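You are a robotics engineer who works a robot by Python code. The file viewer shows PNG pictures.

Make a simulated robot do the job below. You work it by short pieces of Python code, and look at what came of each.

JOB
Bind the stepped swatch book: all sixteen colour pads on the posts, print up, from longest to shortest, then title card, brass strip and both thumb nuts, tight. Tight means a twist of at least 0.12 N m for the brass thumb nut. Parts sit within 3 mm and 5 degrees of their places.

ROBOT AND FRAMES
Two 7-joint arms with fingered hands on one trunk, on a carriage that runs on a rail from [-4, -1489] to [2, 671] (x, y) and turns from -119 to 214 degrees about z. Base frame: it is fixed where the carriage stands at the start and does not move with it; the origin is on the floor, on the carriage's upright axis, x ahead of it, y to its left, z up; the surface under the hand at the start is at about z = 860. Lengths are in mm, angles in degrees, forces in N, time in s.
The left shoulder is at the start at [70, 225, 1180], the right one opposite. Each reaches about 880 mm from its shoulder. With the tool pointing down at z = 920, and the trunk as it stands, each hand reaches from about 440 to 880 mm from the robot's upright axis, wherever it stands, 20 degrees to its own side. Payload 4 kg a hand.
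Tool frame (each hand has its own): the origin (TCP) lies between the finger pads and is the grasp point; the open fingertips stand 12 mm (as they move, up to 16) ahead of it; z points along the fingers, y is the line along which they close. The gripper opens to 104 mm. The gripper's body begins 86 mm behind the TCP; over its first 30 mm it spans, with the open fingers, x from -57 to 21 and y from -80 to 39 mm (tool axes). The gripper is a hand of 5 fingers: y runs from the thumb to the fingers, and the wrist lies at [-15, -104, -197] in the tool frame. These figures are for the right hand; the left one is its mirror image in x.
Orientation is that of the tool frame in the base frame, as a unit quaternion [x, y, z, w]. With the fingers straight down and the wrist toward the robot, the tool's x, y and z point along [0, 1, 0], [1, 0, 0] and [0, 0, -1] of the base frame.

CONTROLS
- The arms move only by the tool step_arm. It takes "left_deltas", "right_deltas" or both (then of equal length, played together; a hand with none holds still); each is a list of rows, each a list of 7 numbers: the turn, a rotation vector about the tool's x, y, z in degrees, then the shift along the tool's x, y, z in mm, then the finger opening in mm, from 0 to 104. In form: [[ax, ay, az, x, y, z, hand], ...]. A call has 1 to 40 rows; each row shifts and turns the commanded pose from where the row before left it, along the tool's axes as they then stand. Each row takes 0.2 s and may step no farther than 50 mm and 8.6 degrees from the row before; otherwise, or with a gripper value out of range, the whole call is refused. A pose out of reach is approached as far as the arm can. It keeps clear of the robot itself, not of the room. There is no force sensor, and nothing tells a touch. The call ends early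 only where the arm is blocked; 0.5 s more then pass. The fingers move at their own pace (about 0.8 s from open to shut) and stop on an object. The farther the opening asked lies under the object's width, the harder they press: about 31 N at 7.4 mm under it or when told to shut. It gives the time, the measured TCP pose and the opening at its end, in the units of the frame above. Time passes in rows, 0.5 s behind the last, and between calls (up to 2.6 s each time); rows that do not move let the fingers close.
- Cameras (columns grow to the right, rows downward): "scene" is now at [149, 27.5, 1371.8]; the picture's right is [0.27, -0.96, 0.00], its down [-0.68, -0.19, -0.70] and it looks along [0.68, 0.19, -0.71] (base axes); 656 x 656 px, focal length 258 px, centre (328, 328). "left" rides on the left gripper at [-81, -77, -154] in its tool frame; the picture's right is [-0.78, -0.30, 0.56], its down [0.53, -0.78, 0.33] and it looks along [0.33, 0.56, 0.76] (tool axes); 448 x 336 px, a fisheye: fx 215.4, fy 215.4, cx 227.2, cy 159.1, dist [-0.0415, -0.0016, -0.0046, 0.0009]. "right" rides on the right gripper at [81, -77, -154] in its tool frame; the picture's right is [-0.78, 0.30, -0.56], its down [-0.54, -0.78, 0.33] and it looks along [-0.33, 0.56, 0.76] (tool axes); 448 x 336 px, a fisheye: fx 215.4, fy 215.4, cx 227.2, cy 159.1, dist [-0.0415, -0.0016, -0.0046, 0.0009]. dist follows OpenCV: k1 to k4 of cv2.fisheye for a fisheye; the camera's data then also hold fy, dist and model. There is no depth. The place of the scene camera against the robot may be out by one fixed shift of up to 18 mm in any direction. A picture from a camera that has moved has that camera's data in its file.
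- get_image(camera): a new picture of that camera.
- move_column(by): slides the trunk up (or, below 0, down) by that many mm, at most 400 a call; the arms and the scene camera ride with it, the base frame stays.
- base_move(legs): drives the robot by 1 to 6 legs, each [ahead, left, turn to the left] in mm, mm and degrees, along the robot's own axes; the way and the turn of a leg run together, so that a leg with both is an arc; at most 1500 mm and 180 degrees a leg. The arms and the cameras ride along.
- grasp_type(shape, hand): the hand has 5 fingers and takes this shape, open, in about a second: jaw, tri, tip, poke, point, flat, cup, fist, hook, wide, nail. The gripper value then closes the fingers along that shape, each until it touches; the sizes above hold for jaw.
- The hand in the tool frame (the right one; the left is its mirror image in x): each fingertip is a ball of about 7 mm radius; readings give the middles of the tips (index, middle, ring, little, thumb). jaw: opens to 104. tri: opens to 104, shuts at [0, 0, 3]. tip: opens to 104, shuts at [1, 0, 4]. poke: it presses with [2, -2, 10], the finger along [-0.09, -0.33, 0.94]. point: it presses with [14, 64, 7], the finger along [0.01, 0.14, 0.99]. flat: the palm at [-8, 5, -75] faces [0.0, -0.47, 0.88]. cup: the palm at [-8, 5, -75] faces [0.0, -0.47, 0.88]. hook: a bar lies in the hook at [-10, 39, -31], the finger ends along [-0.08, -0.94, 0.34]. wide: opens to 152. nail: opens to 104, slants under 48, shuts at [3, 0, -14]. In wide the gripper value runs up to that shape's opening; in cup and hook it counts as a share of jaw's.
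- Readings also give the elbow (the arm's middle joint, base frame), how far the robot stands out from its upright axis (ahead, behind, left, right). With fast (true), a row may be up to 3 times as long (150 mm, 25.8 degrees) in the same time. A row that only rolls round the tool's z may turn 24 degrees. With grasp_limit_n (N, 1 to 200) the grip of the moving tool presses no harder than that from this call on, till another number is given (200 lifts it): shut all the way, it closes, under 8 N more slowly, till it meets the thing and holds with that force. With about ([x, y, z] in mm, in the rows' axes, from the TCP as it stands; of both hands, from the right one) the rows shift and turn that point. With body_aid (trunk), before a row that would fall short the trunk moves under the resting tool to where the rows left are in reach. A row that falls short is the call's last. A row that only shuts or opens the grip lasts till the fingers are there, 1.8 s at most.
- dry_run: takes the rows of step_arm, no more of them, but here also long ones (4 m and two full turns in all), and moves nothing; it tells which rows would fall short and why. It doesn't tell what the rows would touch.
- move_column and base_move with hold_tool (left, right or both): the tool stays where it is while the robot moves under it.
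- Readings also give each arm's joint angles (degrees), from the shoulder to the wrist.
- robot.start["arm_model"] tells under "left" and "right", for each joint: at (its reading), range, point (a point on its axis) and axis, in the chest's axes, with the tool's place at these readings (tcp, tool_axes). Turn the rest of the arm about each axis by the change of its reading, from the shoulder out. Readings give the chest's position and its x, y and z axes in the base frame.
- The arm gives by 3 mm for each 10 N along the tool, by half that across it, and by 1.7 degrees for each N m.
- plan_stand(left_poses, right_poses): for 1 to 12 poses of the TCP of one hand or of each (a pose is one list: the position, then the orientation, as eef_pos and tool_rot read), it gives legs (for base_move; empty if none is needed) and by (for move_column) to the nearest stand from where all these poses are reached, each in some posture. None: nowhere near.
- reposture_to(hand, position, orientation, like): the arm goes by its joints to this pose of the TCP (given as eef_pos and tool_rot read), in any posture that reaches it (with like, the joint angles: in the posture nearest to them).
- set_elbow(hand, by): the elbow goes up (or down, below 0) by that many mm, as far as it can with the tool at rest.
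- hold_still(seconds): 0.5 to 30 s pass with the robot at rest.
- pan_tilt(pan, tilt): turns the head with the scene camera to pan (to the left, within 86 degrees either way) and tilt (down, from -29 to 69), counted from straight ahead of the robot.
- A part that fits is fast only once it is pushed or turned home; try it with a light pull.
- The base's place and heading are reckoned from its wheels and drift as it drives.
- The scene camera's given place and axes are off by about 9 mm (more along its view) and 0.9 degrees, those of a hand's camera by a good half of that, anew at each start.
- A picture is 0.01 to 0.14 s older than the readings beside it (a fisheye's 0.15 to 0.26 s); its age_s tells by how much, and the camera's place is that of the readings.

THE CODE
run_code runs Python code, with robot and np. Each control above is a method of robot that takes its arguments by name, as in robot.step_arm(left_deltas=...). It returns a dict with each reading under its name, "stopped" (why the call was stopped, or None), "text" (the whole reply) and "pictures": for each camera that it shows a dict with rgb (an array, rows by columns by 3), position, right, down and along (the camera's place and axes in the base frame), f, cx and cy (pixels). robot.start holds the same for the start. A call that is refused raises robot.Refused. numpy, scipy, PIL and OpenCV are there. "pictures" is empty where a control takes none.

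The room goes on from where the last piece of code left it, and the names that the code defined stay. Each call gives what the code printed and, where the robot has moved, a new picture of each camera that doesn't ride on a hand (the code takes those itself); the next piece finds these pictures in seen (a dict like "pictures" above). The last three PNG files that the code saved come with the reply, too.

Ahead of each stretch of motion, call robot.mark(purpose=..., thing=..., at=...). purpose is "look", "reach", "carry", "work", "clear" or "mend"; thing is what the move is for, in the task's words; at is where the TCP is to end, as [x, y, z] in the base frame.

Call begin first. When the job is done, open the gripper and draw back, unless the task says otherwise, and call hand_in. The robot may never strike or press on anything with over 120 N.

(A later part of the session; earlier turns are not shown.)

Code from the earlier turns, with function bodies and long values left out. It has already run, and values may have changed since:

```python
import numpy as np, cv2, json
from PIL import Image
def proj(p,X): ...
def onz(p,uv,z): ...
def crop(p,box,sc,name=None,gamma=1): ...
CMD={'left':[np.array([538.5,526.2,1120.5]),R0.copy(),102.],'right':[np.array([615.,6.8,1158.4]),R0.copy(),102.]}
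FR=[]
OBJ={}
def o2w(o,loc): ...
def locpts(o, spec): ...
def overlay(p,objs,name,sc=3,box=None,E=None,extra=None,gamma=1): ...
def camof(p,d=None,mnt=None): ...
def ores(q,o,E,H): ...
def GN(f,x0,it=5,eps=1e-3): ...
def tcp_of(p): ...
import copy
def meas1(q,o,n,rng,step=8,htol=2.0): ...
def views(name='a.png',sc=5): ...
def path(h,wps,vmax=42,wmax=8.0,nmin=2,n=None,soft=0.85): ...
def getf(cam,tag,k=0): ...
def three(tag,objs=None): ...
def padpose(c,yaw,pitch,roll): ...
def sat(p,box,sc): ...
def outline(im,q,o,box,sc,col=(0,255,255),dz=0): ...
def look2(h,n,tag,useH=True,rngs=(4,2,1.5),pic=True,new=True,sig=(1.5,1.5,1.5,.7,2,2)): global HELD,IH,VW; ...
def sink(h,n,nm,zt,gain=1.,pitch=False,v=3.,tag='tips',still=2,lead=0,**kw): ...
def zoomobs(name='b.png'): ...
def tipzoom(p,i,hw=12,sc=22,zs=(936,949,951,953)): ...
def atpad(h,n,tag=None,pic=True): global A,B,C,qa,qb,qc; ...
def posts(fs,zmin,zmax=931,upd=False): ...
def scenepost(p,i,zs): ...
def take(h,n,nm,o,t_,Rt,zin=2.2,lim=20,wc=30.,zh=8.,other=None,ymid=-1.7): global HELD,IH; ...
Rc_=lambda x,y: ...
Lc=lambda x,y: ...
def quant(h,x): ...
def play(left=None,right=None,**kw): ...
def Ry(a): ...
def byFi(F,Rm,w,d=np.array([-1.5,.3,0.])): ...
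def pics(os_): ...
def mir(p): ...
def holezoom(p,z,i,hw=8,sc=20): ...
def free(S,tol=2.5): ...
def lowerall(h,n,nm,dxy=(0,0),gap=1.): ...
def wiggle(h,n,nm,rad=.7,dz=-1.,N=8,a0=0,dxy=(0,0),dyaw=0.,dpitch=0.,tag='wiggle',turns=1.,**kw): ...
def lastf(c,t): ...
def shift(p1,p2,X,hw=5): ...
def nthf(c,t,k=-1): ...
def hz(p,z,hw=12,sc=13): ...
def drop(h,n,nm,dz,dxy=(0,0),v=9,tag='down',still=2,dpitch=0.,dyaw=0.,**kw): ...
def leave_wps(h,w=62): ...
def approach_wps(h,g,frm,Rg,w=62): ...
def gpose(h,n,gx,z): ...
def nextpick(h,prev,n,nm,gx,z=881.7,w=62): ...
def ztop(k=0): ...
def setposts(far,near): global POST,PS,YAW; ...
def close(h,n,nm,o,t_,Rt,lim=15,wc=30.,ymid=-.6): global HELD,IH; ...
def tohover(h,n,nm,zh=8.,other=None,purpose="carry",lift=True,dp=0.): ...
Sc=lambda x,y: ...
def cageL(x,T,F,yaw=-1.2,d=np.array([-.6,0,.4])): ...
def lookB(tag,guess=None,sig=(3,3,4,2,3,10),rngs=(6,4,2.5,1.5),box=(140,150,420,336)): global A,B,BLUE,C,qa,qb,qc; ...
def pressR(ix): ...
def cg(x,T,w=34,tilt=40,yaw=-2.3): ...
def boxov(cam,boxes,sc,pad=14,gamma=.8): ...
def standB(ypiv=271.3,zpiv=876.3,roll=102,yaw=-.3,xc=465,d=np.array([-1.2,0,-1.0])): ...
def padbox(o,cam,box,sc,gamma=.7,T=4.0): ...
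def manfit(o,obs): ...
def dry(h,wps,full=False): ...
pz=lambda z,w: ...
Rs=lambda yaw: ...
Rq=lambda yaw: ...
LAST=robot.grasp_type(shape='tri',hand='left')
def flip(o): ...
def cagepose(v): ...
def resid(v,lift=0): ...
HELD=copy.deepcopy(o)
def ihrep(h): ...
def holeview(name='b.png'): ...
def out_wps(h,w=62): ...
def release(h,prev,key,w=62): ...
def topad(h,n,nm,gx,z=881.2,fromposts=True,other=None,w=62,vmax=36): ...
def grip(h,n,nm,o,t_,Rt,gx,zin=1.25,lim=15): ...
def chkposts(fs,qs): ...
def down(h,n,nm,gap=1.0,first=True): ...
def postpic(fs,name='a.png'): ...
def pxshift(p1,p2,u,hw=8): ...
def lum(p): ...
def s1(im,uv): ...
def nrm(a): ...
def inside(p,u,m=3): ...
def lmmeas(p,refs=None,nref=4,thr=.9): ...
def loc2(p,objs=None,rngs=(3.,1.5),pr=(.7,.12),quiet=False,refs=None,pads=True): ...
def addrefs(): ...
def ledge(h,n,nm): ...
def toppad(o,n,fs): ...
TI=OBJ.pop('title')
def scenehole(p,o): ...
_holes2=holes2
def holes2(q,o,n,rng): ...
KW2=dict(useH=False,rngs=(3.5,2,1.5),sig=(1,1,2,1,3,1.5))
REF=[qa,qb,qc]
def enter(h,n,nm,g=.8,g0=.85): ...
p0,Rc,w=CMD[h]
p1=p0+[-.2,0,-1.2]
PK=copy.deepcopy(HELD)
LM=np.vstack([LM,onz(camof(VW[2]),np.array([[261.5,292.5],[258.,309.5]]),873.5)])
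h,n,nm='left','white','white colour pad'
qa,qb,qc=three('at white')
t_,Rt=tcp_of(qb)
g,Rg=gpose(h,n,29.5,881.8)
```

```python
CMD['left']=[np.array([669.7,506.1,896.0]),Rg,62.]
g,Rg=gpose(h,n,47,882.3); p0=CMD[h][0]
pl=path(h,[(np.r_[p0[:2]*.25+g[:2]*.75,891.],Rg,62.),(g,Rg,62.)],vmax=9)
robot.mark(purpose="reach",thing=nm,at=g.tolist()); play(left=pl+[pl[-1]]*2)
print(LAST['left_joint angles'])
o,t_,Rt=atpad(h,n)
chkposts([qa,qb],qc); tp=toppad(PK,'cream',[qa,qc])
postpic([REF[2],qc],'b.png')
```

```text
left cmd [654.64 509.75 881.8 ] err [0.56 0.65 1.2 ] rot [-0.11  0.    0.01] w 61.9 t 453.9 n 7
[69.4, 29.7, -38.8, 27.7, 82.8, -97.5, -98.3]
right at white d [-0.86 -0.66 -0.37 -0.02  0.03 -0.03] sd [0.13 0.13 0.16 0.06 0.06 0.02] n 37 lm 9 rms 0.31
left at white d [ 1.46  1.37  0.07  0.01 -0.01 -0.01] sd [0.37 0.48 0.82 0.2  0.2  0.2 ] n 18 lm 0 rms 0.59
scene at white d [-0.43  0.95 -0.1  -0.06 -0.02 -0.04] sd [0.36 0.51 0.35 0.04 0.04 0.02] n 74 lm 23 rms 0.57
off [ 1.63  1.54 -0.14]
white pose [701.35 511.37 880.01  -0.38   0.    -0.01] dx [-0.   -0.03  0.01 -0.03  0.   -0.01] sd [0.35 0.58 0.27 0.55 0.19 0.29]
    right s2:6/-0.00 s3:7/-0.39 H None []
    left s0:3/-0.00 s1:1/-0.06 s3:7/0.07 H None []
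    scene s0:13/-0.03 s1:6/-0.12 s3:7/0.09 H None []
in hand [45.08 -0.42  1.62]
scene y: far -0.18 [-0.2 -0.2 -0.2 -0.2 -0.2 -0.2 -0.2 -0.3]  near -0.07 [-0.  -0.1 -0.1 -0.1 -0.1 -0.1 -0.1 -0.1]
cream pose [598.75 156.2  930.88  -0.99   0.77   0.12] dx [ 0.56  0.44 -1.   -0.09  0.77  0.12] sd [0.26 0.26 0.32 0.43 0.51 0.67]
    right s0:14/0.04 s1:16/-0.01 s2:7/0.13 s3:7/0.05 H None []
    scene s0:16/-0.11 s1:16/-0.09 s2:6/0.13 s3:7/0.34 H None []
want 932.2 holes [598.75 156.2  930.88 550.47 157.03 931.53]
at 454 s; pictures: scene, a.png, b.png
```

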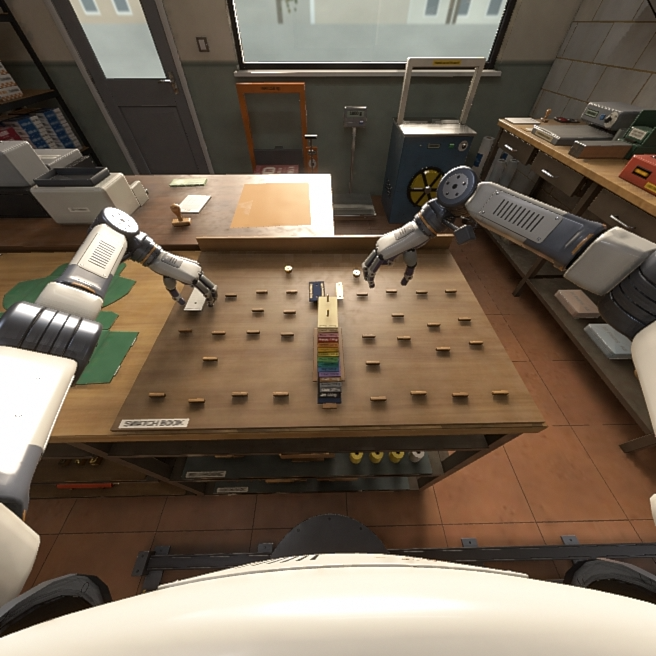

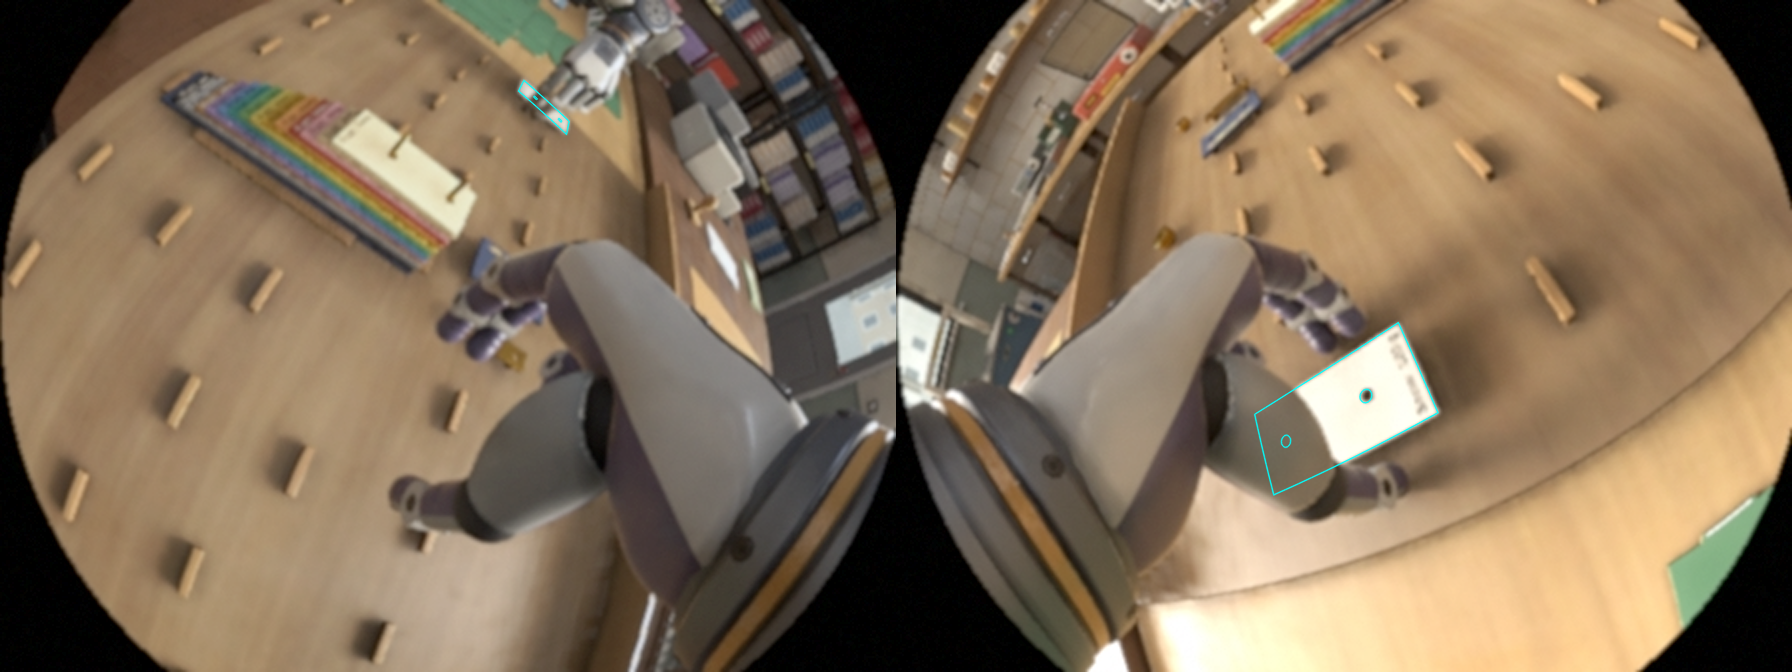

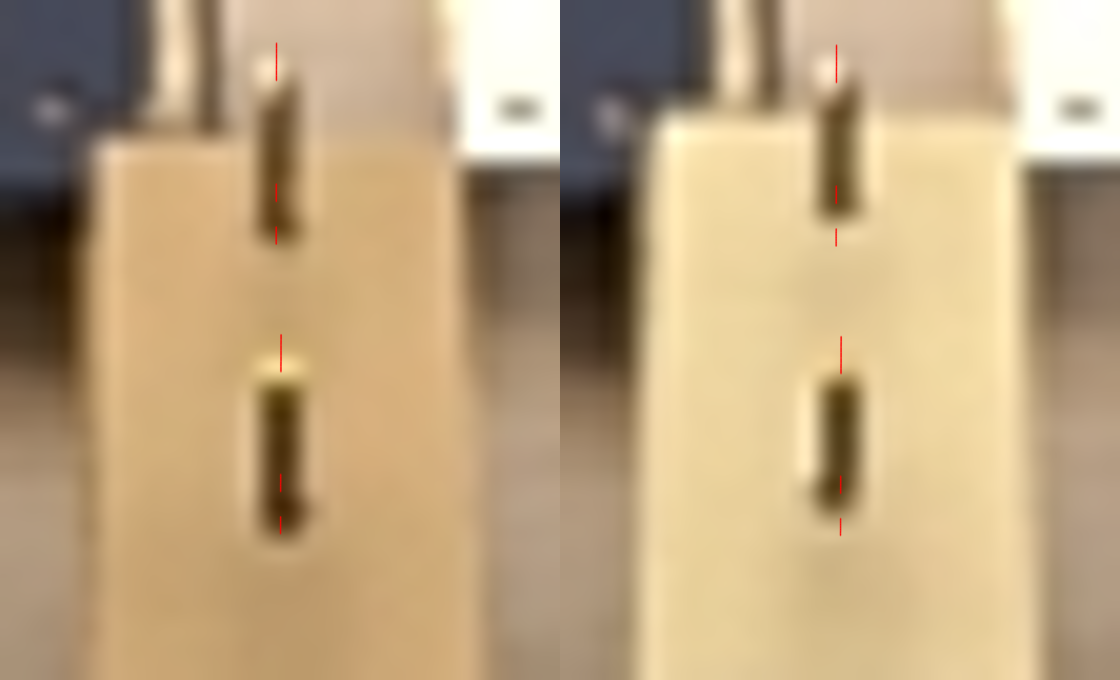

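```python
REF=[qa,qb,qc]
close(h,n,nm,o,t_,Rt,15,ymid=-.5)
S=tohover(h,n,nm,zh=14); ihrep(h); holeview()
```

```text
left cmd [654.64 509.75 881.8 ] err [0.56 0.95 1.1 ] rot [-0.11  0.    0.01] w 39.7 t 455.2 n 1
[[-9.1, 26.5, 4.4], [8.7, 25.6, 3.8], [24.8, -6.8, -60.0], [35.6, -6.7, -66.1], [0.4, -28.0, 3.0]]
left cmd [553.52 155.75 969.43] err [ 0.38 -0.15  0.77] rot [-0.23 -0.11  0.03] w 38.7 t 459.4 n 20
off [0.56 0.72 1.34] [-0.14 -0.08 -0.05] sd [0.17 0.15 0.13] | by hand: err [0.96 0.38 0.76 0.42] z [969.22 969.12]
white pose [598.78 156.43 968.51  -0.23   1.04   0.77] dx [-0.38 -0.31  0.2   0.71  1.15  0.89] sd [0.16 0.18 0.3  0.38 0.45 1.06]
    left s0:3/0.37 s1:1/0.16 s3:3/1.35 H [1.] [-0.06 -0.3 ]
    right s0:3/-0.12 s1:4/0.98 s2:1/0.10 s3:7/0.03 H [0.] [0.09 0.23]
    scene s0:3/0.03 s1:5/0.21 s2:3/0.21 s3:4/0.47 H [0. 0. 1. 1.] [-0.21 -0.1  -0.21 -0.1  -0.31 -0.01 -0.31 -0.01]
FIT err [0.58 0.63 0.38 0.07] z [968.51 969.38] edges [7, 15, 15] in-hand move [-0.39 -0.24  0.71] width 38.7
gx 44.7 pinch y,z [-0.14  1.45] ypr [-0.77 -1.12  0.91]
at 459 s; pictures: scene, a.png, b.png
```

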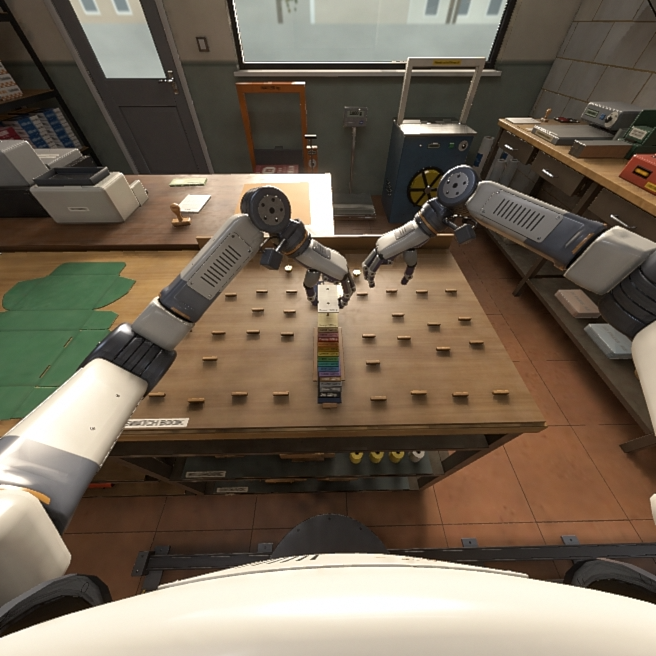

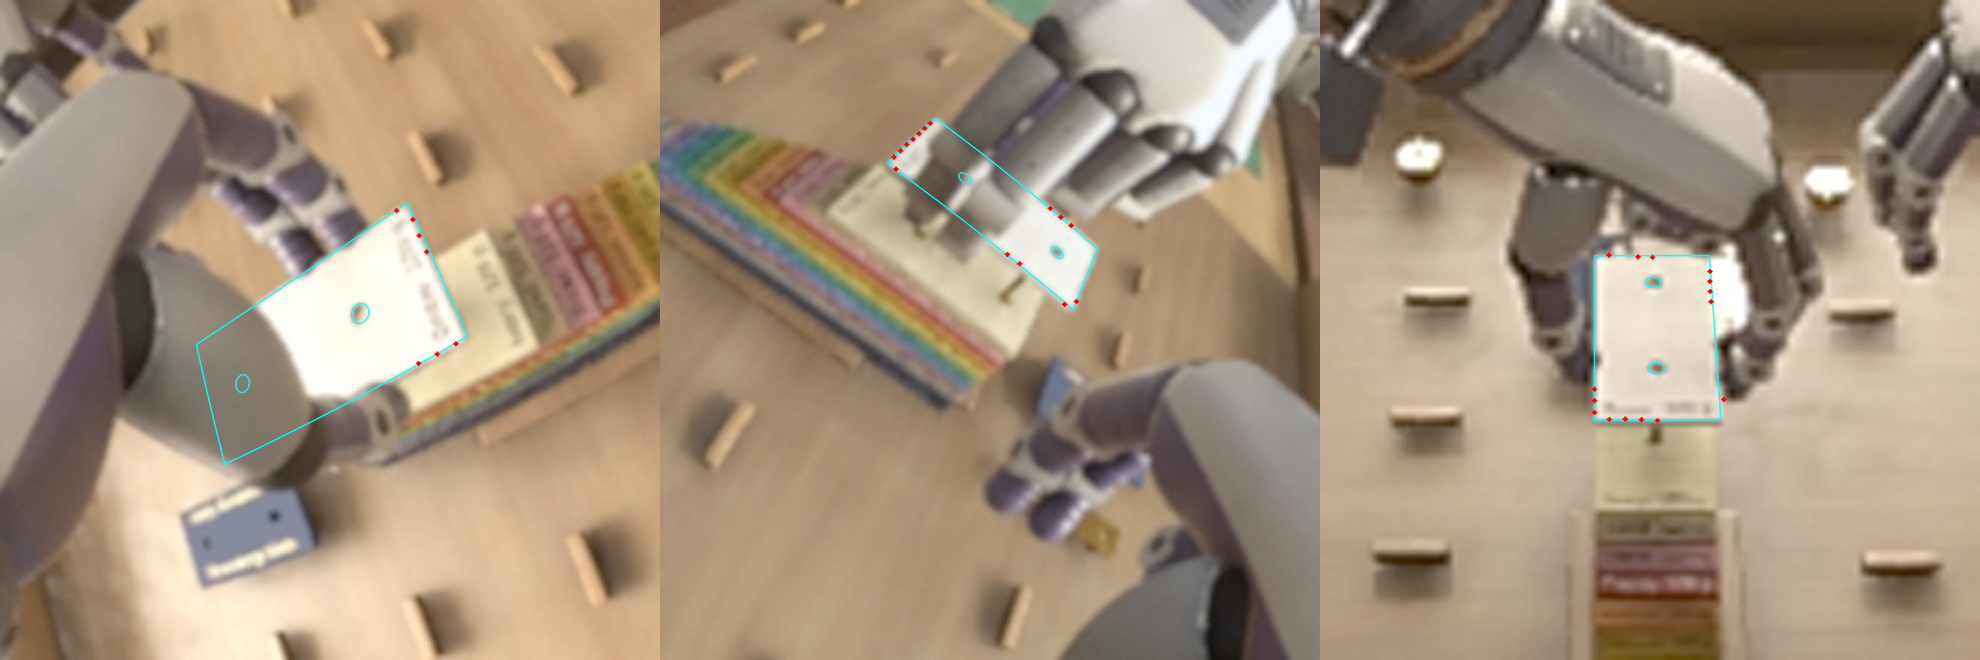

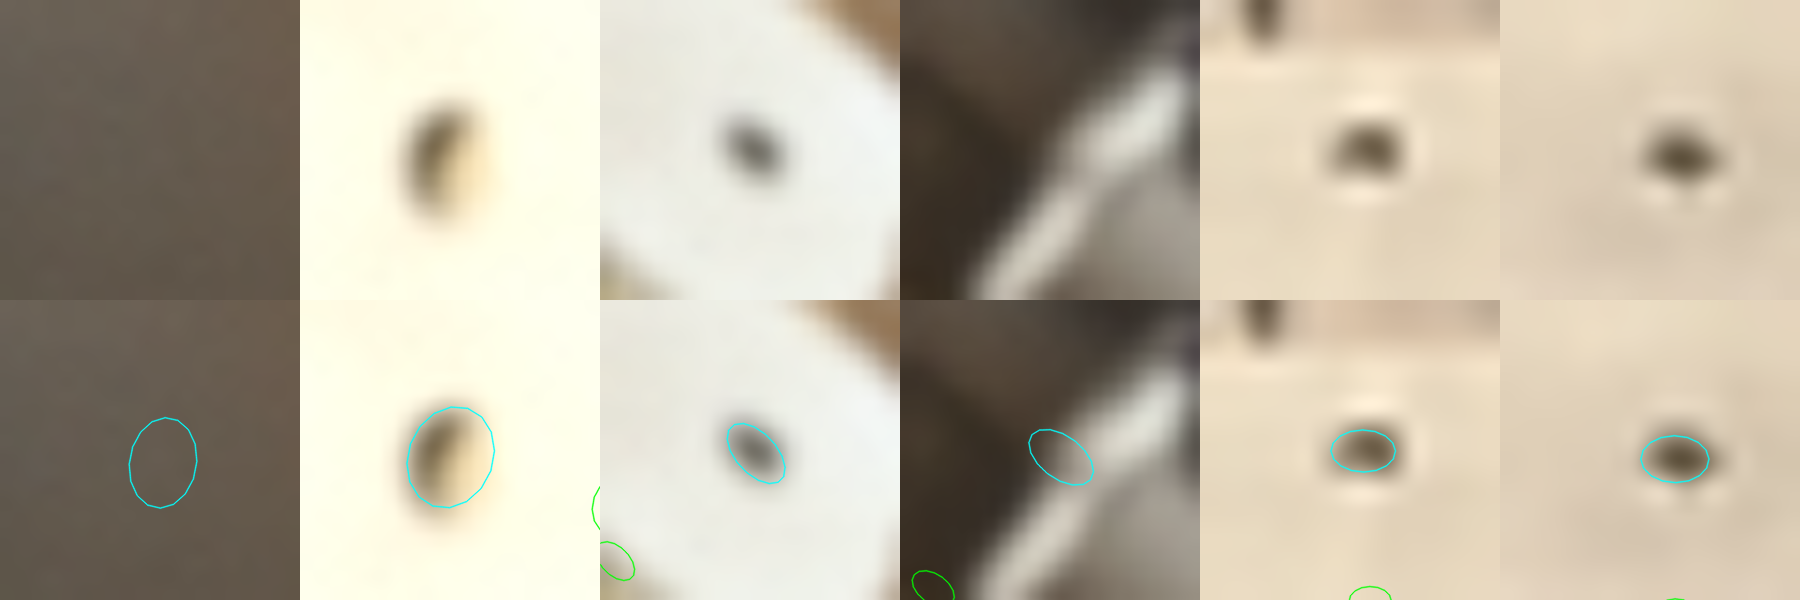

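```python
S=sink(h,n,nm,956.6,gain=.8,pitch=True,v=6,pic=False,rngs=(2.5,1.5))
if np.abs(S['err']).max()<1.6 and S['z'].min()>955:
    S=sink(h,n,nm,951.4,gain=.8,lead=1+int(np.abs(S['err']).max()>.9),v=2.5,useH=False,rngs=(2.5,1.5),sig=(1,1,1.5,.5,1.5,1)); ihrep(h)
views(); holeview()
```

```text
corr [ -0.41  -0.09 -12.64] [-0.01 -0.83 -0.53]
left cmd [553.12 155.66 956.79] err [ 0.98 -0.16  0.51] rot [-0.23  0.26  0.1 ] w 38.7 t 460.5 n 5
off [0.98 1.24 0.68] [-0.19  0.24 -0.06] sd [0.17 0.16 0.16] | by hand: err [0.61 0.64 0.41 0.53] z [955.6  956.04]
white pose [598.67 156.52 955.5   -0.93   0.77   0.87] dx [-0.14  0.21  0.09 -0.17  0.24  0.15] sd [0.17 0.18 0.3  0.35 0.47 1.24]
    left s0:3/0.25 s1:1/0.01 s3:4/1.31 H [1.] [-0.01 -0.12]
    right s0:1/0.11 s1:1/0.36 s3:6/0.11 H [0.] [0.27 0.28]
    scene s0:3/0.19 s1:6/0.04 s2:3/-0.08 s3:7/0.03 H [0. 0. 1. 1.] [-0.2   0.06 -0.2   0.06  0.09 -0.06  0.09 -0.06]
FIT err [0.47 0.72 0.26 0.75] z [955.5  956.15] edges [8, 8, 19] in-hand move [-0.15 -0.08  0.09] width 38.7
corr [-0.29 -0.6  -4.42] [-0.    0.    0.03]
left cmd [552.82 155.06 952.36] err [ 1.28 -0.06  1.24] rot [-0.23  0.26  0.07] w 38.7 t 461.6 n 5
off [0.82 0.62 1.34] [-0.2   0.24 -0.06] sd [0.15 0.14 0.15] | by hand: err [ 0.02 -0.49 -0.19 -0.47] z [951.74 952.39]
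white pose [598.56 155.83 951.97  -0.6    1.02   1.08] dx [0.35 0.27 0.42 0.31 0.25 0.22] sd [0.22 0.33 0.44 0.38 0.58 0.75]
    left s0:3/0.17 s1:1/0.51 s3:7/0.61 H None []
    right s0:3/-0.14 s1:7/0.35 s2:6/0.19 s3:6/0.03 H None []
    scene s0:3/0.00 s1:6/-0.12 s2:2/-0.12 s3:7/-0.28 H None []
FIT err [ 0.36  0.03  0.16 -0.22] z [951.97 952.83] edges [11, 22, 18] in-hand move [ 0.33 -0.52 -0.23] width 38.7
gx 44.9 pinch y,z [-0.62  0.93] ypr [-0.91 -1.61  1.28]
at 462 s; pictures: scene, a.png, b.png
```

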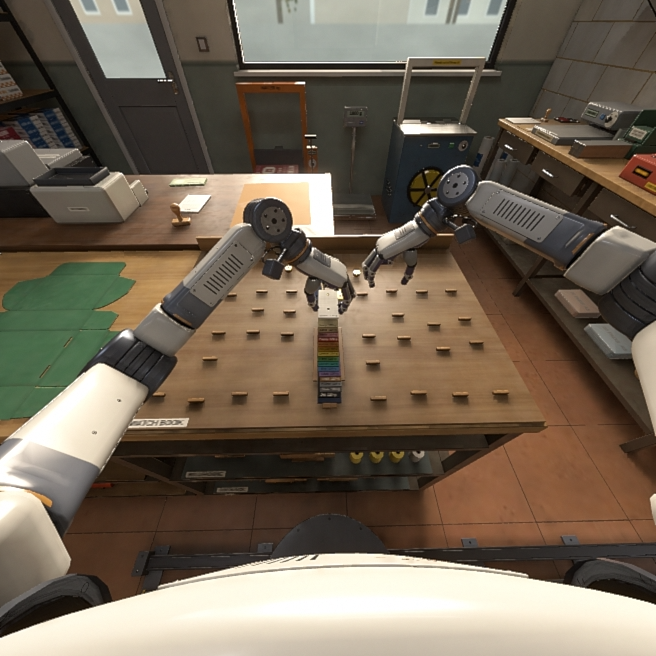

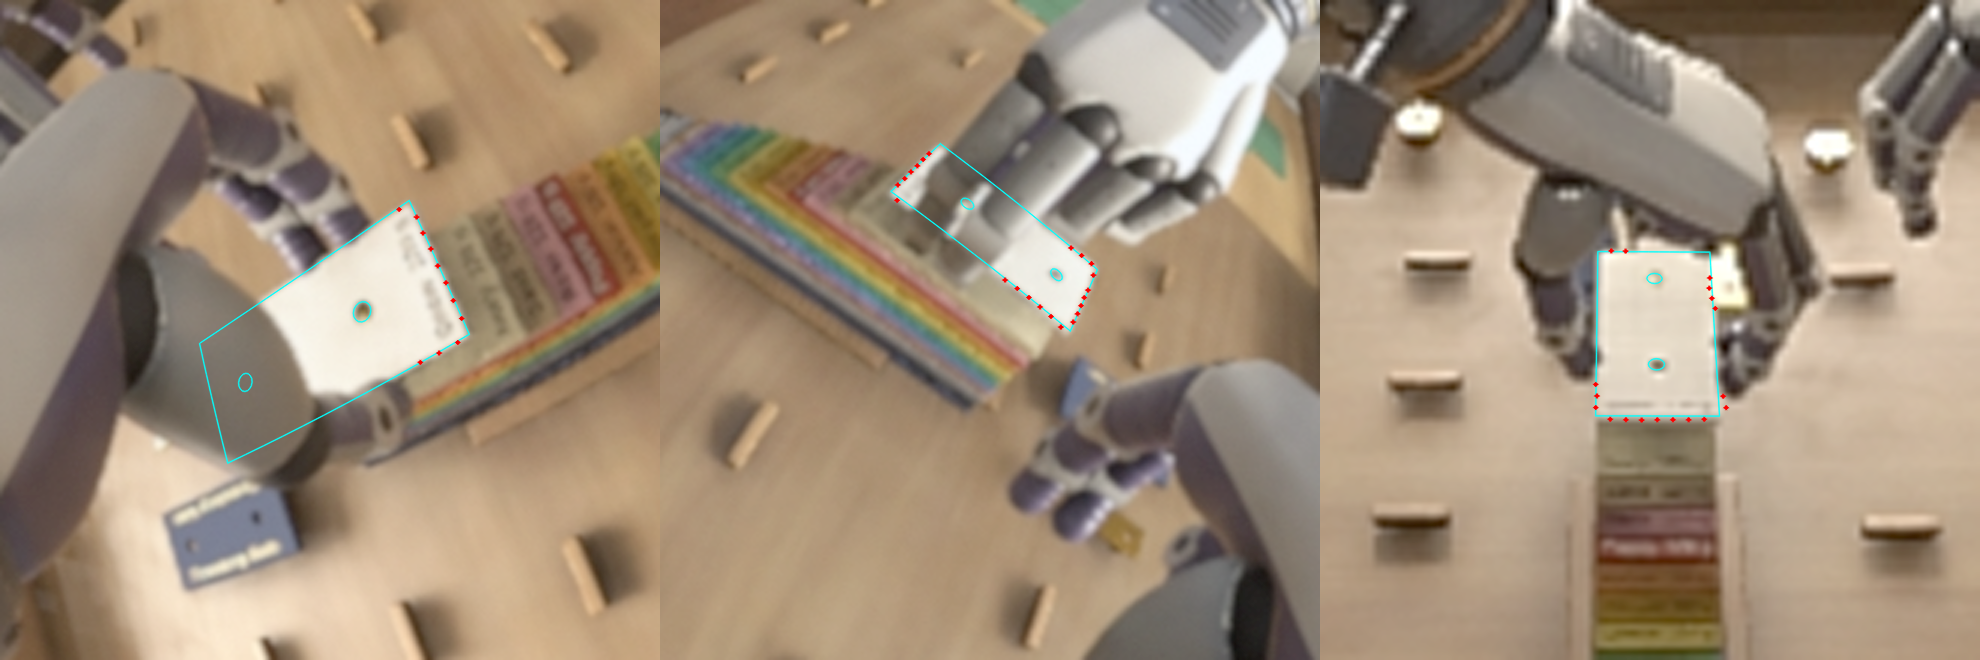

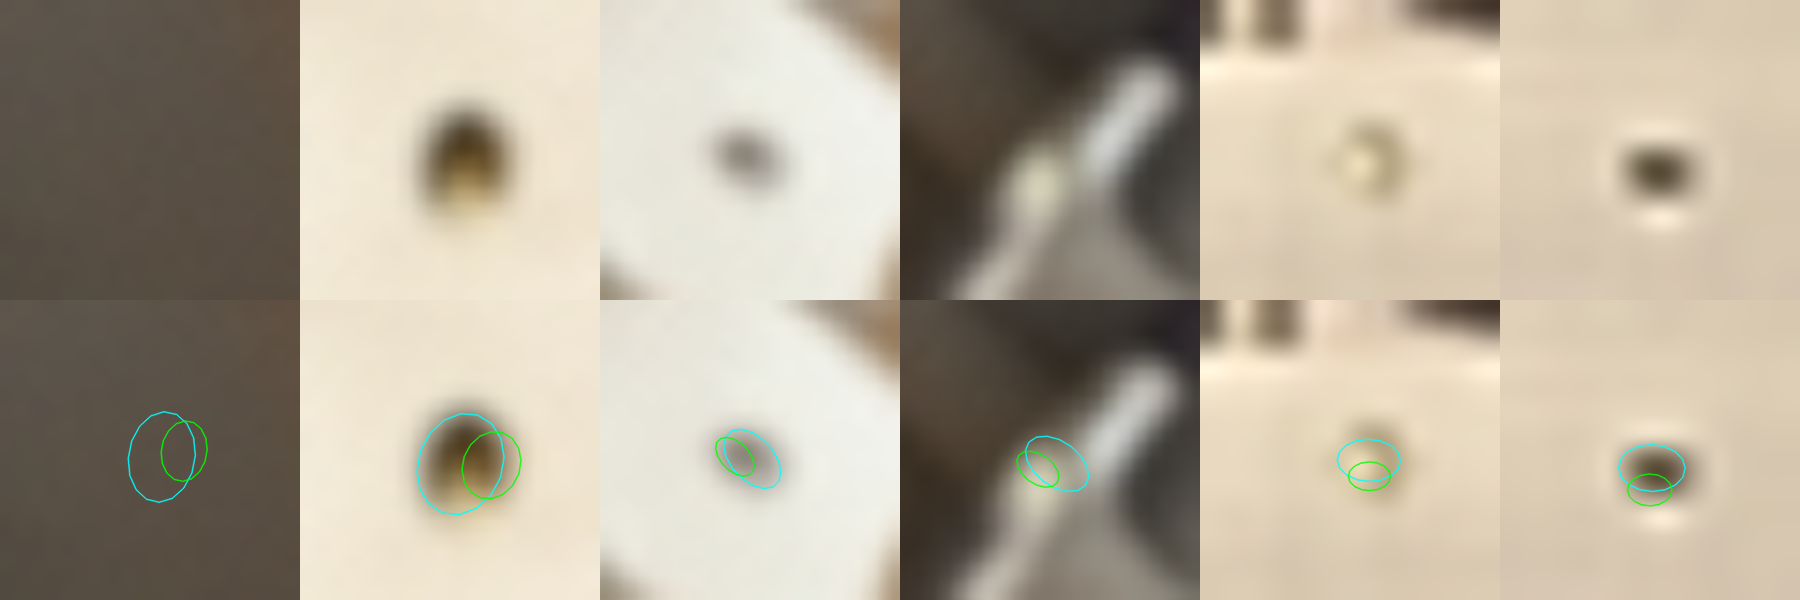

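```python
S=drop(h,n,nm,936.3-S['z'].mean(),dxy=(-.1,.1),dpitch=-.7,v=4,**KW2); ihrep(h); holeview()
```

```text
left cmd [552.72 155.16 936.26] err [-0.22 -1.26  0.14] rot [-0.13 -0.07  0.07] w 38.8 t 463.1 n 7
off [0.26 0.55 1.63] [-0.25 -0.06 -0.02] sd [0.14 0.13 0.15] | by hand: err [-0.28  0.1  -0.49 -0.19] z [936.94 936.96]
white pose [598.13 155.15 936.75  -1.29   0.13   1.1 ] dx [ 0.22 -0.17 -0.11 -0.74  0.11  0.06] sd [0.26 0.37 0.55 0.59 0.91 1.22]
    left s0:3/-0.34 s1:1/0.31 s3:7/0.55 H None []
    right s0:1/0.22 s1:1/-0.71 s3:6/-0.26 H None []
    scene s0:3/-0.06 s1:4/-0.27 s2:2/-0.41 s3:7/-0.14 H None []
FIT err [-0.07 -0.65 -0.27 -0.31] z [936.75 936.86] edges [11, 8, 16] in-hand move [0.22 0.74 0.21] width 38.8
gx 45.2 pinch y,z [-0.46  1.04] ypr [-0.17 -1.73  1.32]
at 463 s; pictures: scene, a.png, b.png
```

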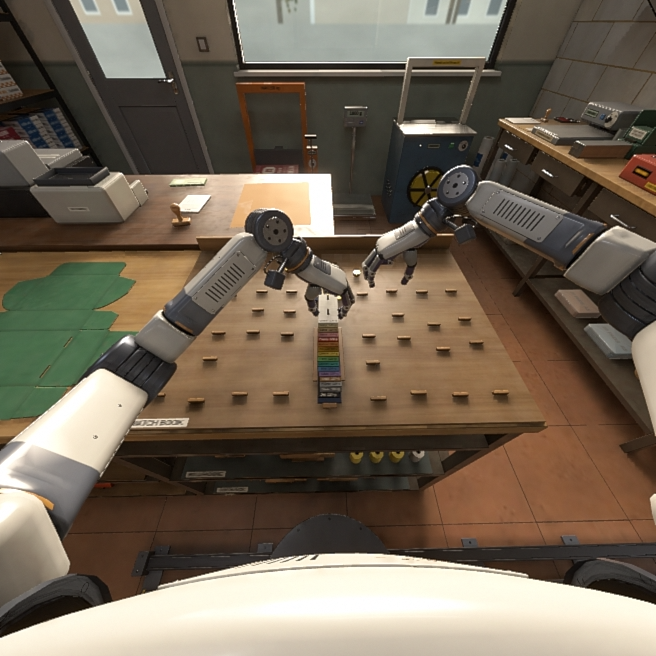

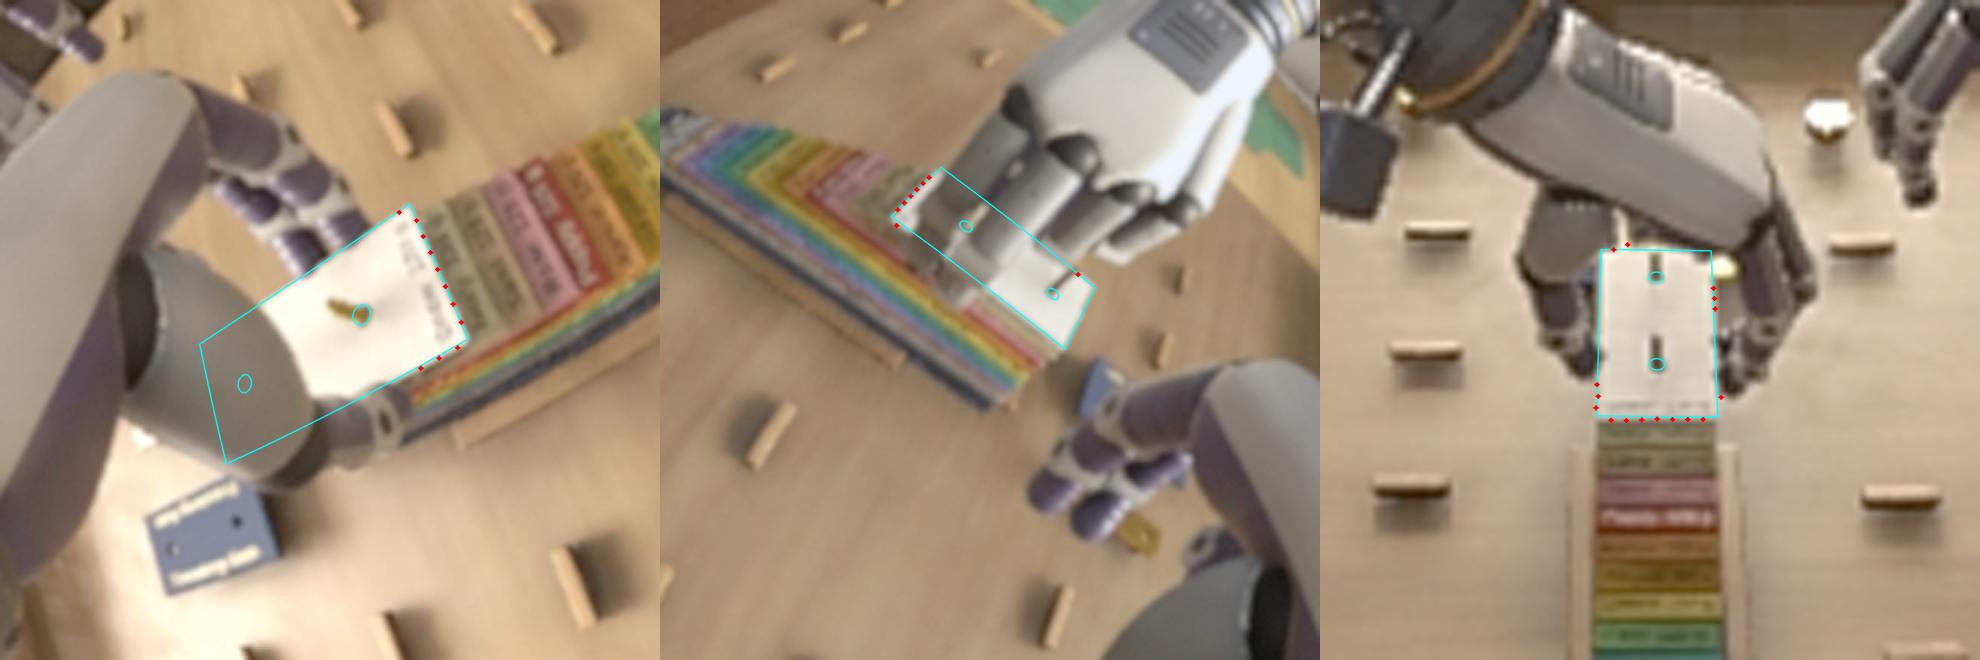

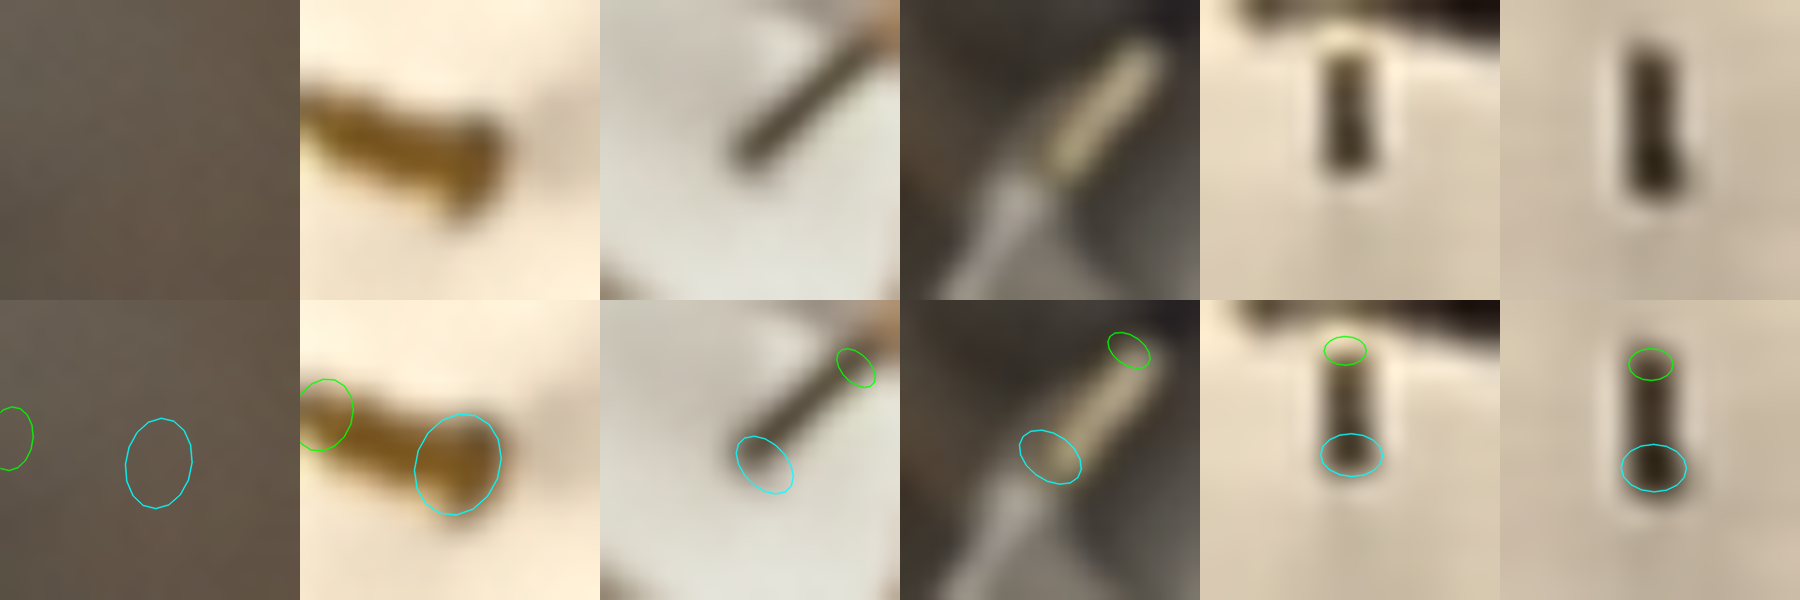

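```python
def zoom(p,X,hw=40,sc=6,gamma=.8):
    q=camof(p); u=np.round(proj(q,np.array(X,float))).astype(int); H,W=p['rgb'].shape[:2]; x0=int(np.clip(u[0]-hw,0,W-2*hw)); y0=int(np.clip(u[1]-hw,0,H-2*hw))
    im=crop(p,(x0,y0,x0+2*hw,y0+2*hw),sc); return (255*(im/255.)**gamma).astype(np.uint8),(x0,y0)
fs=[getf('left','hover',-1),getf('left','hover',-2),getf('left','at cream',-1),getf('left','at white',-1)]
a=[zoom(p,(695,184,880)) for p in fs]; print([x[1] for x in a])
fs2=[getf('right','past',-1),getf('right','hover',-4),getf('right','at red',-1),getf('left','at sand',-1)]
fs2[0]=[p for p in FR if p['cam']=='right' and p['tag']=='down' and abs(tcp_of(p)[0][1]-157)<6][-1]
fs2[1]=[p for p in FR if p['cam']=='right' and p['tag']=='hover' and abs(tcp_of(p)[0][1]-157)<6][-1]
b_=[zoom(p,(695,120,880)) for p in fs2]; print([x[1] for x in b_])
Image.fromarray(np.vstack([np.hstack([x[0] for x in a]),np.hstack([x[0] for x in b_])])).save('a.png')
Image.fromarray(crop(REF[2],(275,255,375,315),16)).save('b.png'); print(TI)
```

```text
[(155, 230), (159, 229), (140, 69), (125, 20)]
[(235, 239), (217, 235), (241, 79), (142, 76)]
{'p': array([719.31, 185.36, 880.01,  -0.35,   0.  ,   0.  ]), 'L': np.float64(81.12477388955821), 'W': np.float64(45.0741041322707), 'e': np.float64(16.074633173509355), 't': np.float64(2.1931948784828217)}
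at 463 s; pictures: a.png, b.png
```

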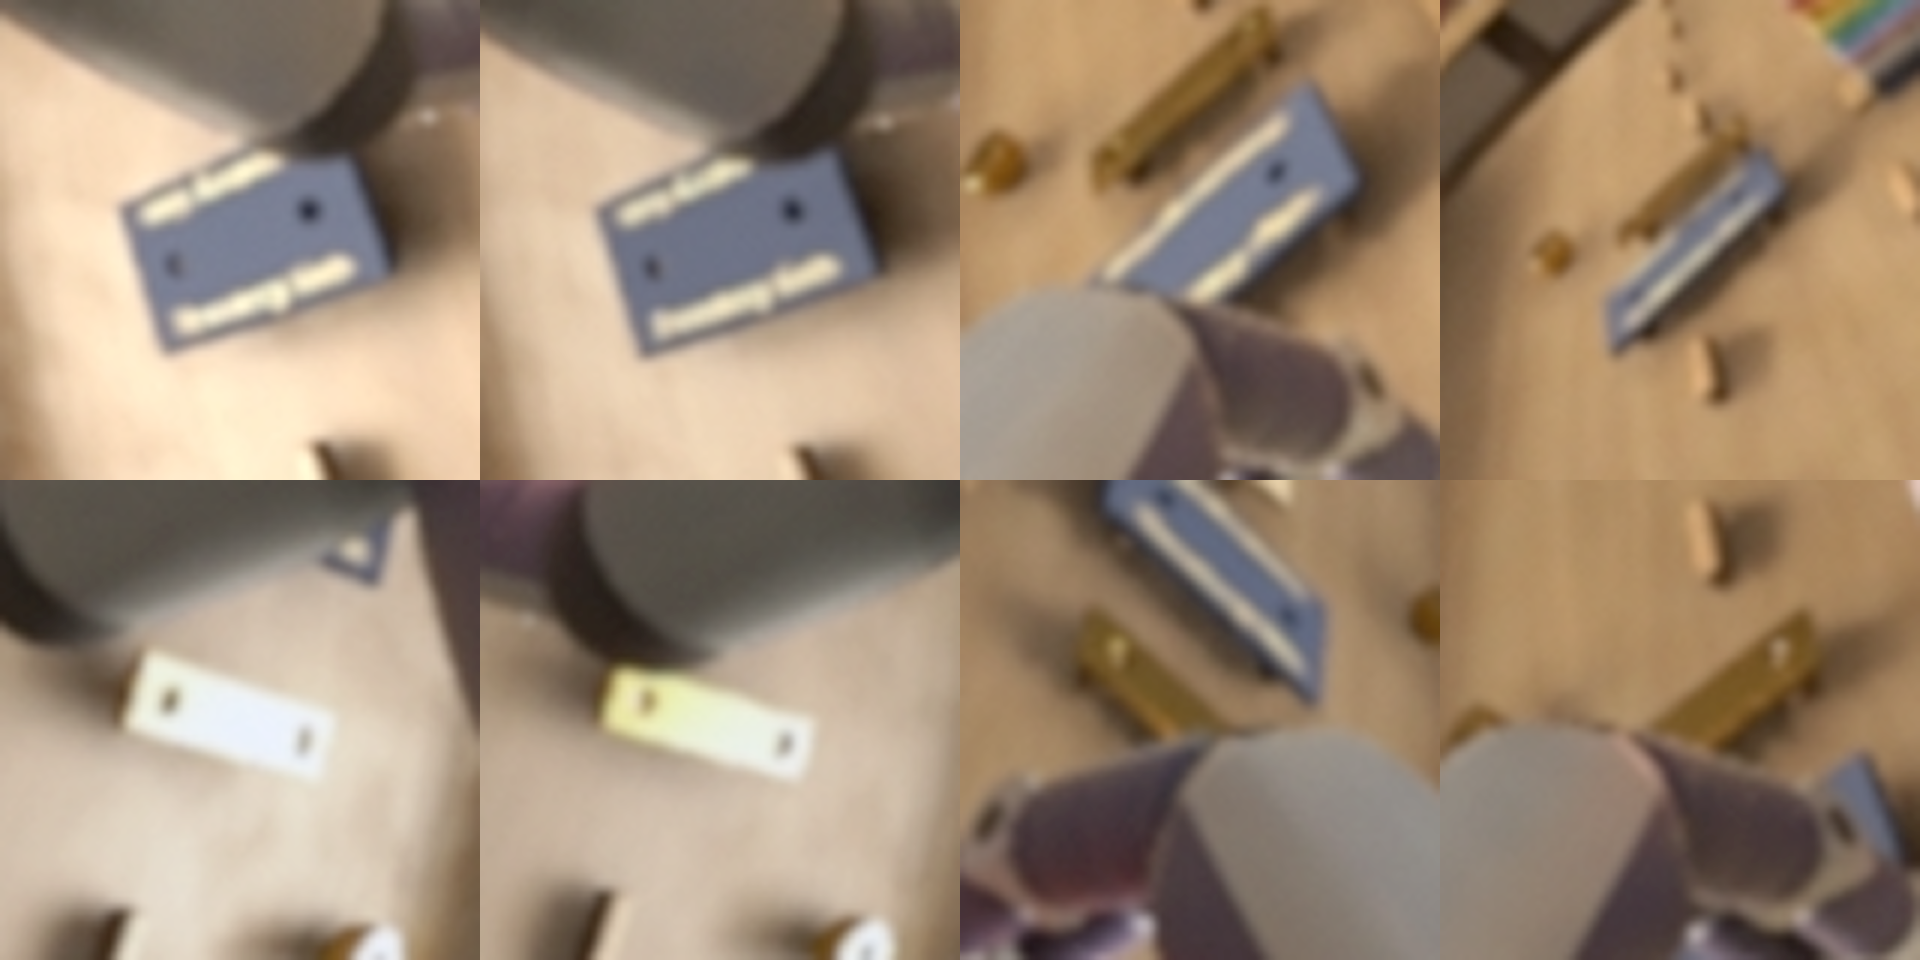

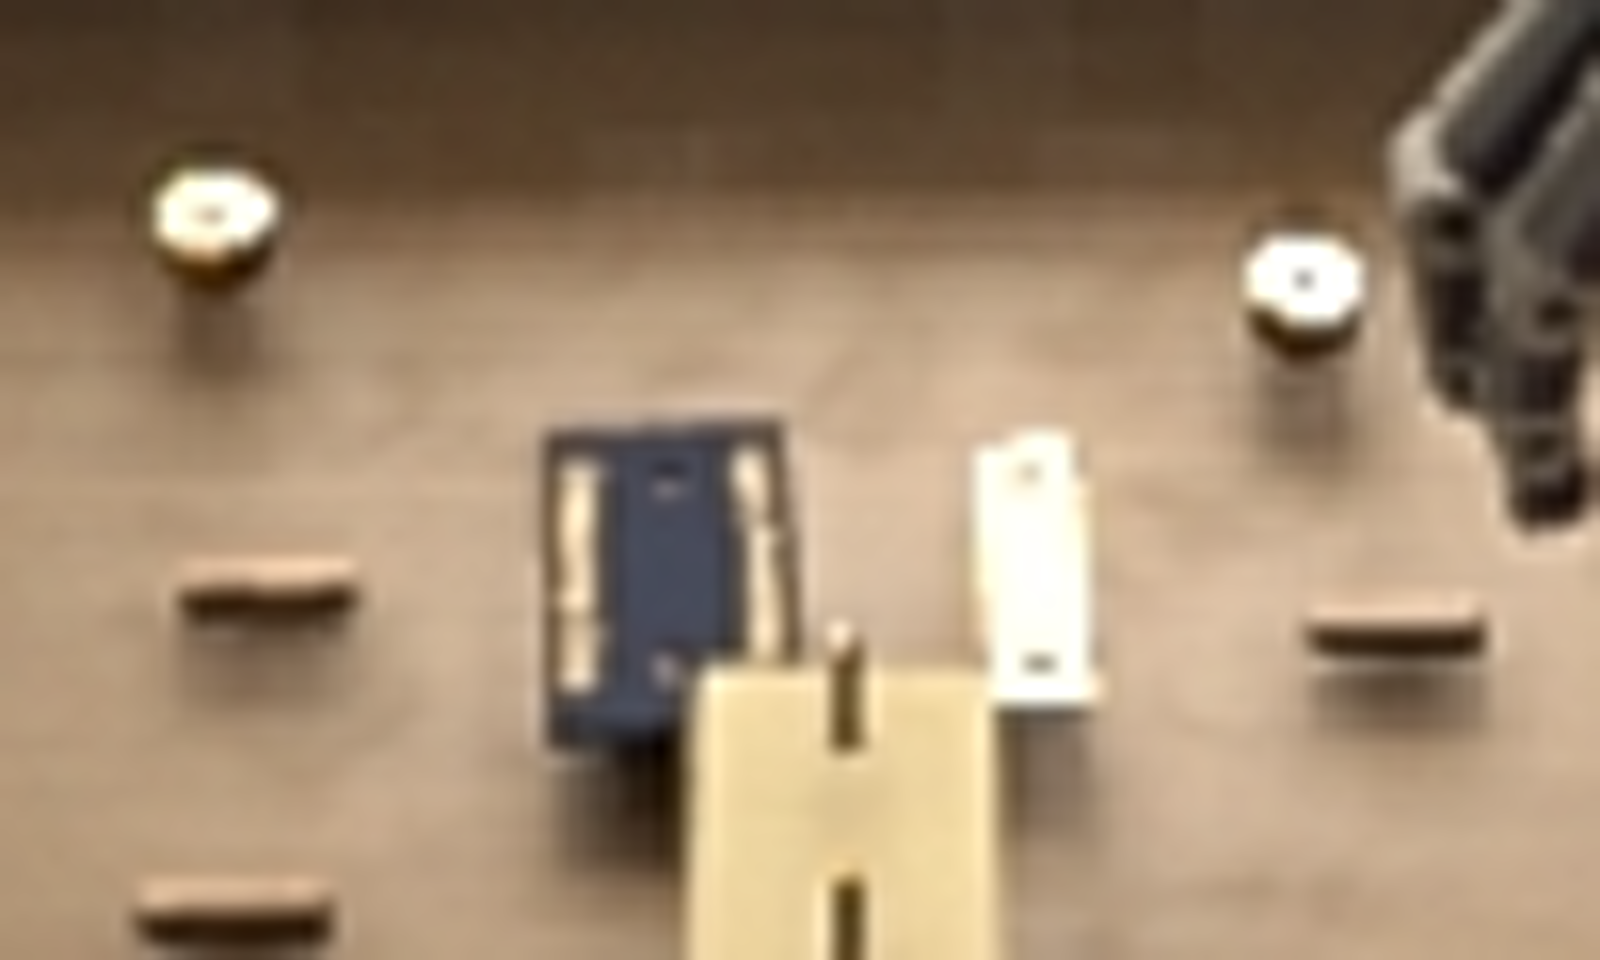

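```python
def fitdims(o,n,frames,rngs=(3,1.5,1.2),useH=True,free=('L','W','e'),sig=(3,3,3,3,.3,.3),quiet=False):
    o=copy.deepcopy(o); o.pop('M',None); p0=o['p'].copy(); d0=np.array([o[k] for k in free]); x=np.zeros(6+len(free)); qs=[]
    for p in frames:
        q=camof(p); q['imf']=p.setdefault('imf',p['rgb'].astype(np.float32)); qs.append(q)
    def setp(x):
        o['p']=p0+x[:6]
        for k,v in zip(free,d0+x[6:]): o[k]=v
    for rng in rngs:
        M=[(meas1(q,o,n,rng,step=4)[0],_holes2(q,o,n,rng) if useH else None) for q in qs]
        def f(x):
            setp(x); return np.concatenate([ores(q,o,E,H) for q,(E,H) in zip(qs,M)]),np.r_[x[:6]/np.array(sig),x[6:]/3]
        x,sd,r=GN(f,x,8); setp(x)
    print(n,o['p'],{k:round(o[k],2) for k in free},'sd',sd)
    for q,(E,H) in zip(qs,M):
        tx=''
        if E is not None:
            r=((proj(q,o2w(o,locpts(o,E[:,:3])))-E[:,3:5])*E[:,5:7]).sum(1); tx=' '.join('s%d:%d/%.2f'%(k,(E[:,0]==k).sum(),np.median(r[E[:,0]==k])) for k in range(4) if (E[:,0]==k).any())
        if not quiet: print('   ',q['cam'],q['tag'],tx,'H',None if H is None else H[:,0],ores(q,o,None,H)*.25)
    return o
def zov(p,o,X,hw=40,sc=6):
    q=camof(p); u=np.round(proj(q,np.array(X,float))).astype(int); H,W=p['rgb'].shape[:2]; x0=int(np.clip(u[0]-hw,0,W-2*hw)); y0=int(np.clip(u[1]-hw,0,H-2*hw))
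    return overlay(q,o if isinstance(o,list) else [o],None,sc,(x0,y0,x0+2*hw,y0+2*hw),gamma=.8)
T0=copy.deepcopy(TI); T0['p'][:2]=[719.5,184.6]; T0['p'][3]=2.
tf=fs+[getf('left','down',-1),getf('left','past',-1),getf('right','at white',-1),getf('scene','at white',-1),getf('scene','at cream',-1)]
T1=fitdims(T0,'title',tf)
Image.fromarray(np.hstack([zov(p,T1,(695,184,880)) for p in (tf[0],tf[2],tf[3],tf[4])])).save('a.png')
```

```text
title [719.78 181.91 879.07   1.24   0.13   0.04] {'L': np.float64(79.3), 'W': np.float64(41.91), 'e': np.float64(15.55)} sd [0.37 0.18 0.32 0.42 0.27 0.29 0.84 0.28 0.61]
    left hover s0:15/0.08 s1:7/-0.16 H [0. 1.] [-0.09 -1.42 -0.06 -1.33]
    left hover s0:15/0.02 s1:5/-0.10 H [0.] [-0.31 -1.64]
    left at cream s0:5/0.04 s1:16/0.03 H [1.] [ 0.05 -0.19]
    left at white s2:7/0.42 s3:4/-0.31 H None []
    left down s0:16/0.14 s1:11/-0.06 H [0. 1.] [-0.26 -1.72  0.15 -1.53]
    left past s0:16/0.08 s1:10/0.02 H [0. 1.] [-0.14 -1.81 -0.09 -1.67]
    right at white s0:1/-1.09 s3:5/0.05 H None []
    scene at white s1:4/0.13 s2:4/-0.42 s3:2/0.44 H None []
    scene at cream s1:1/0.56 s2:7/-0.19 s3:3/0.29 H None []
at 463 s; pictures: a.png
```

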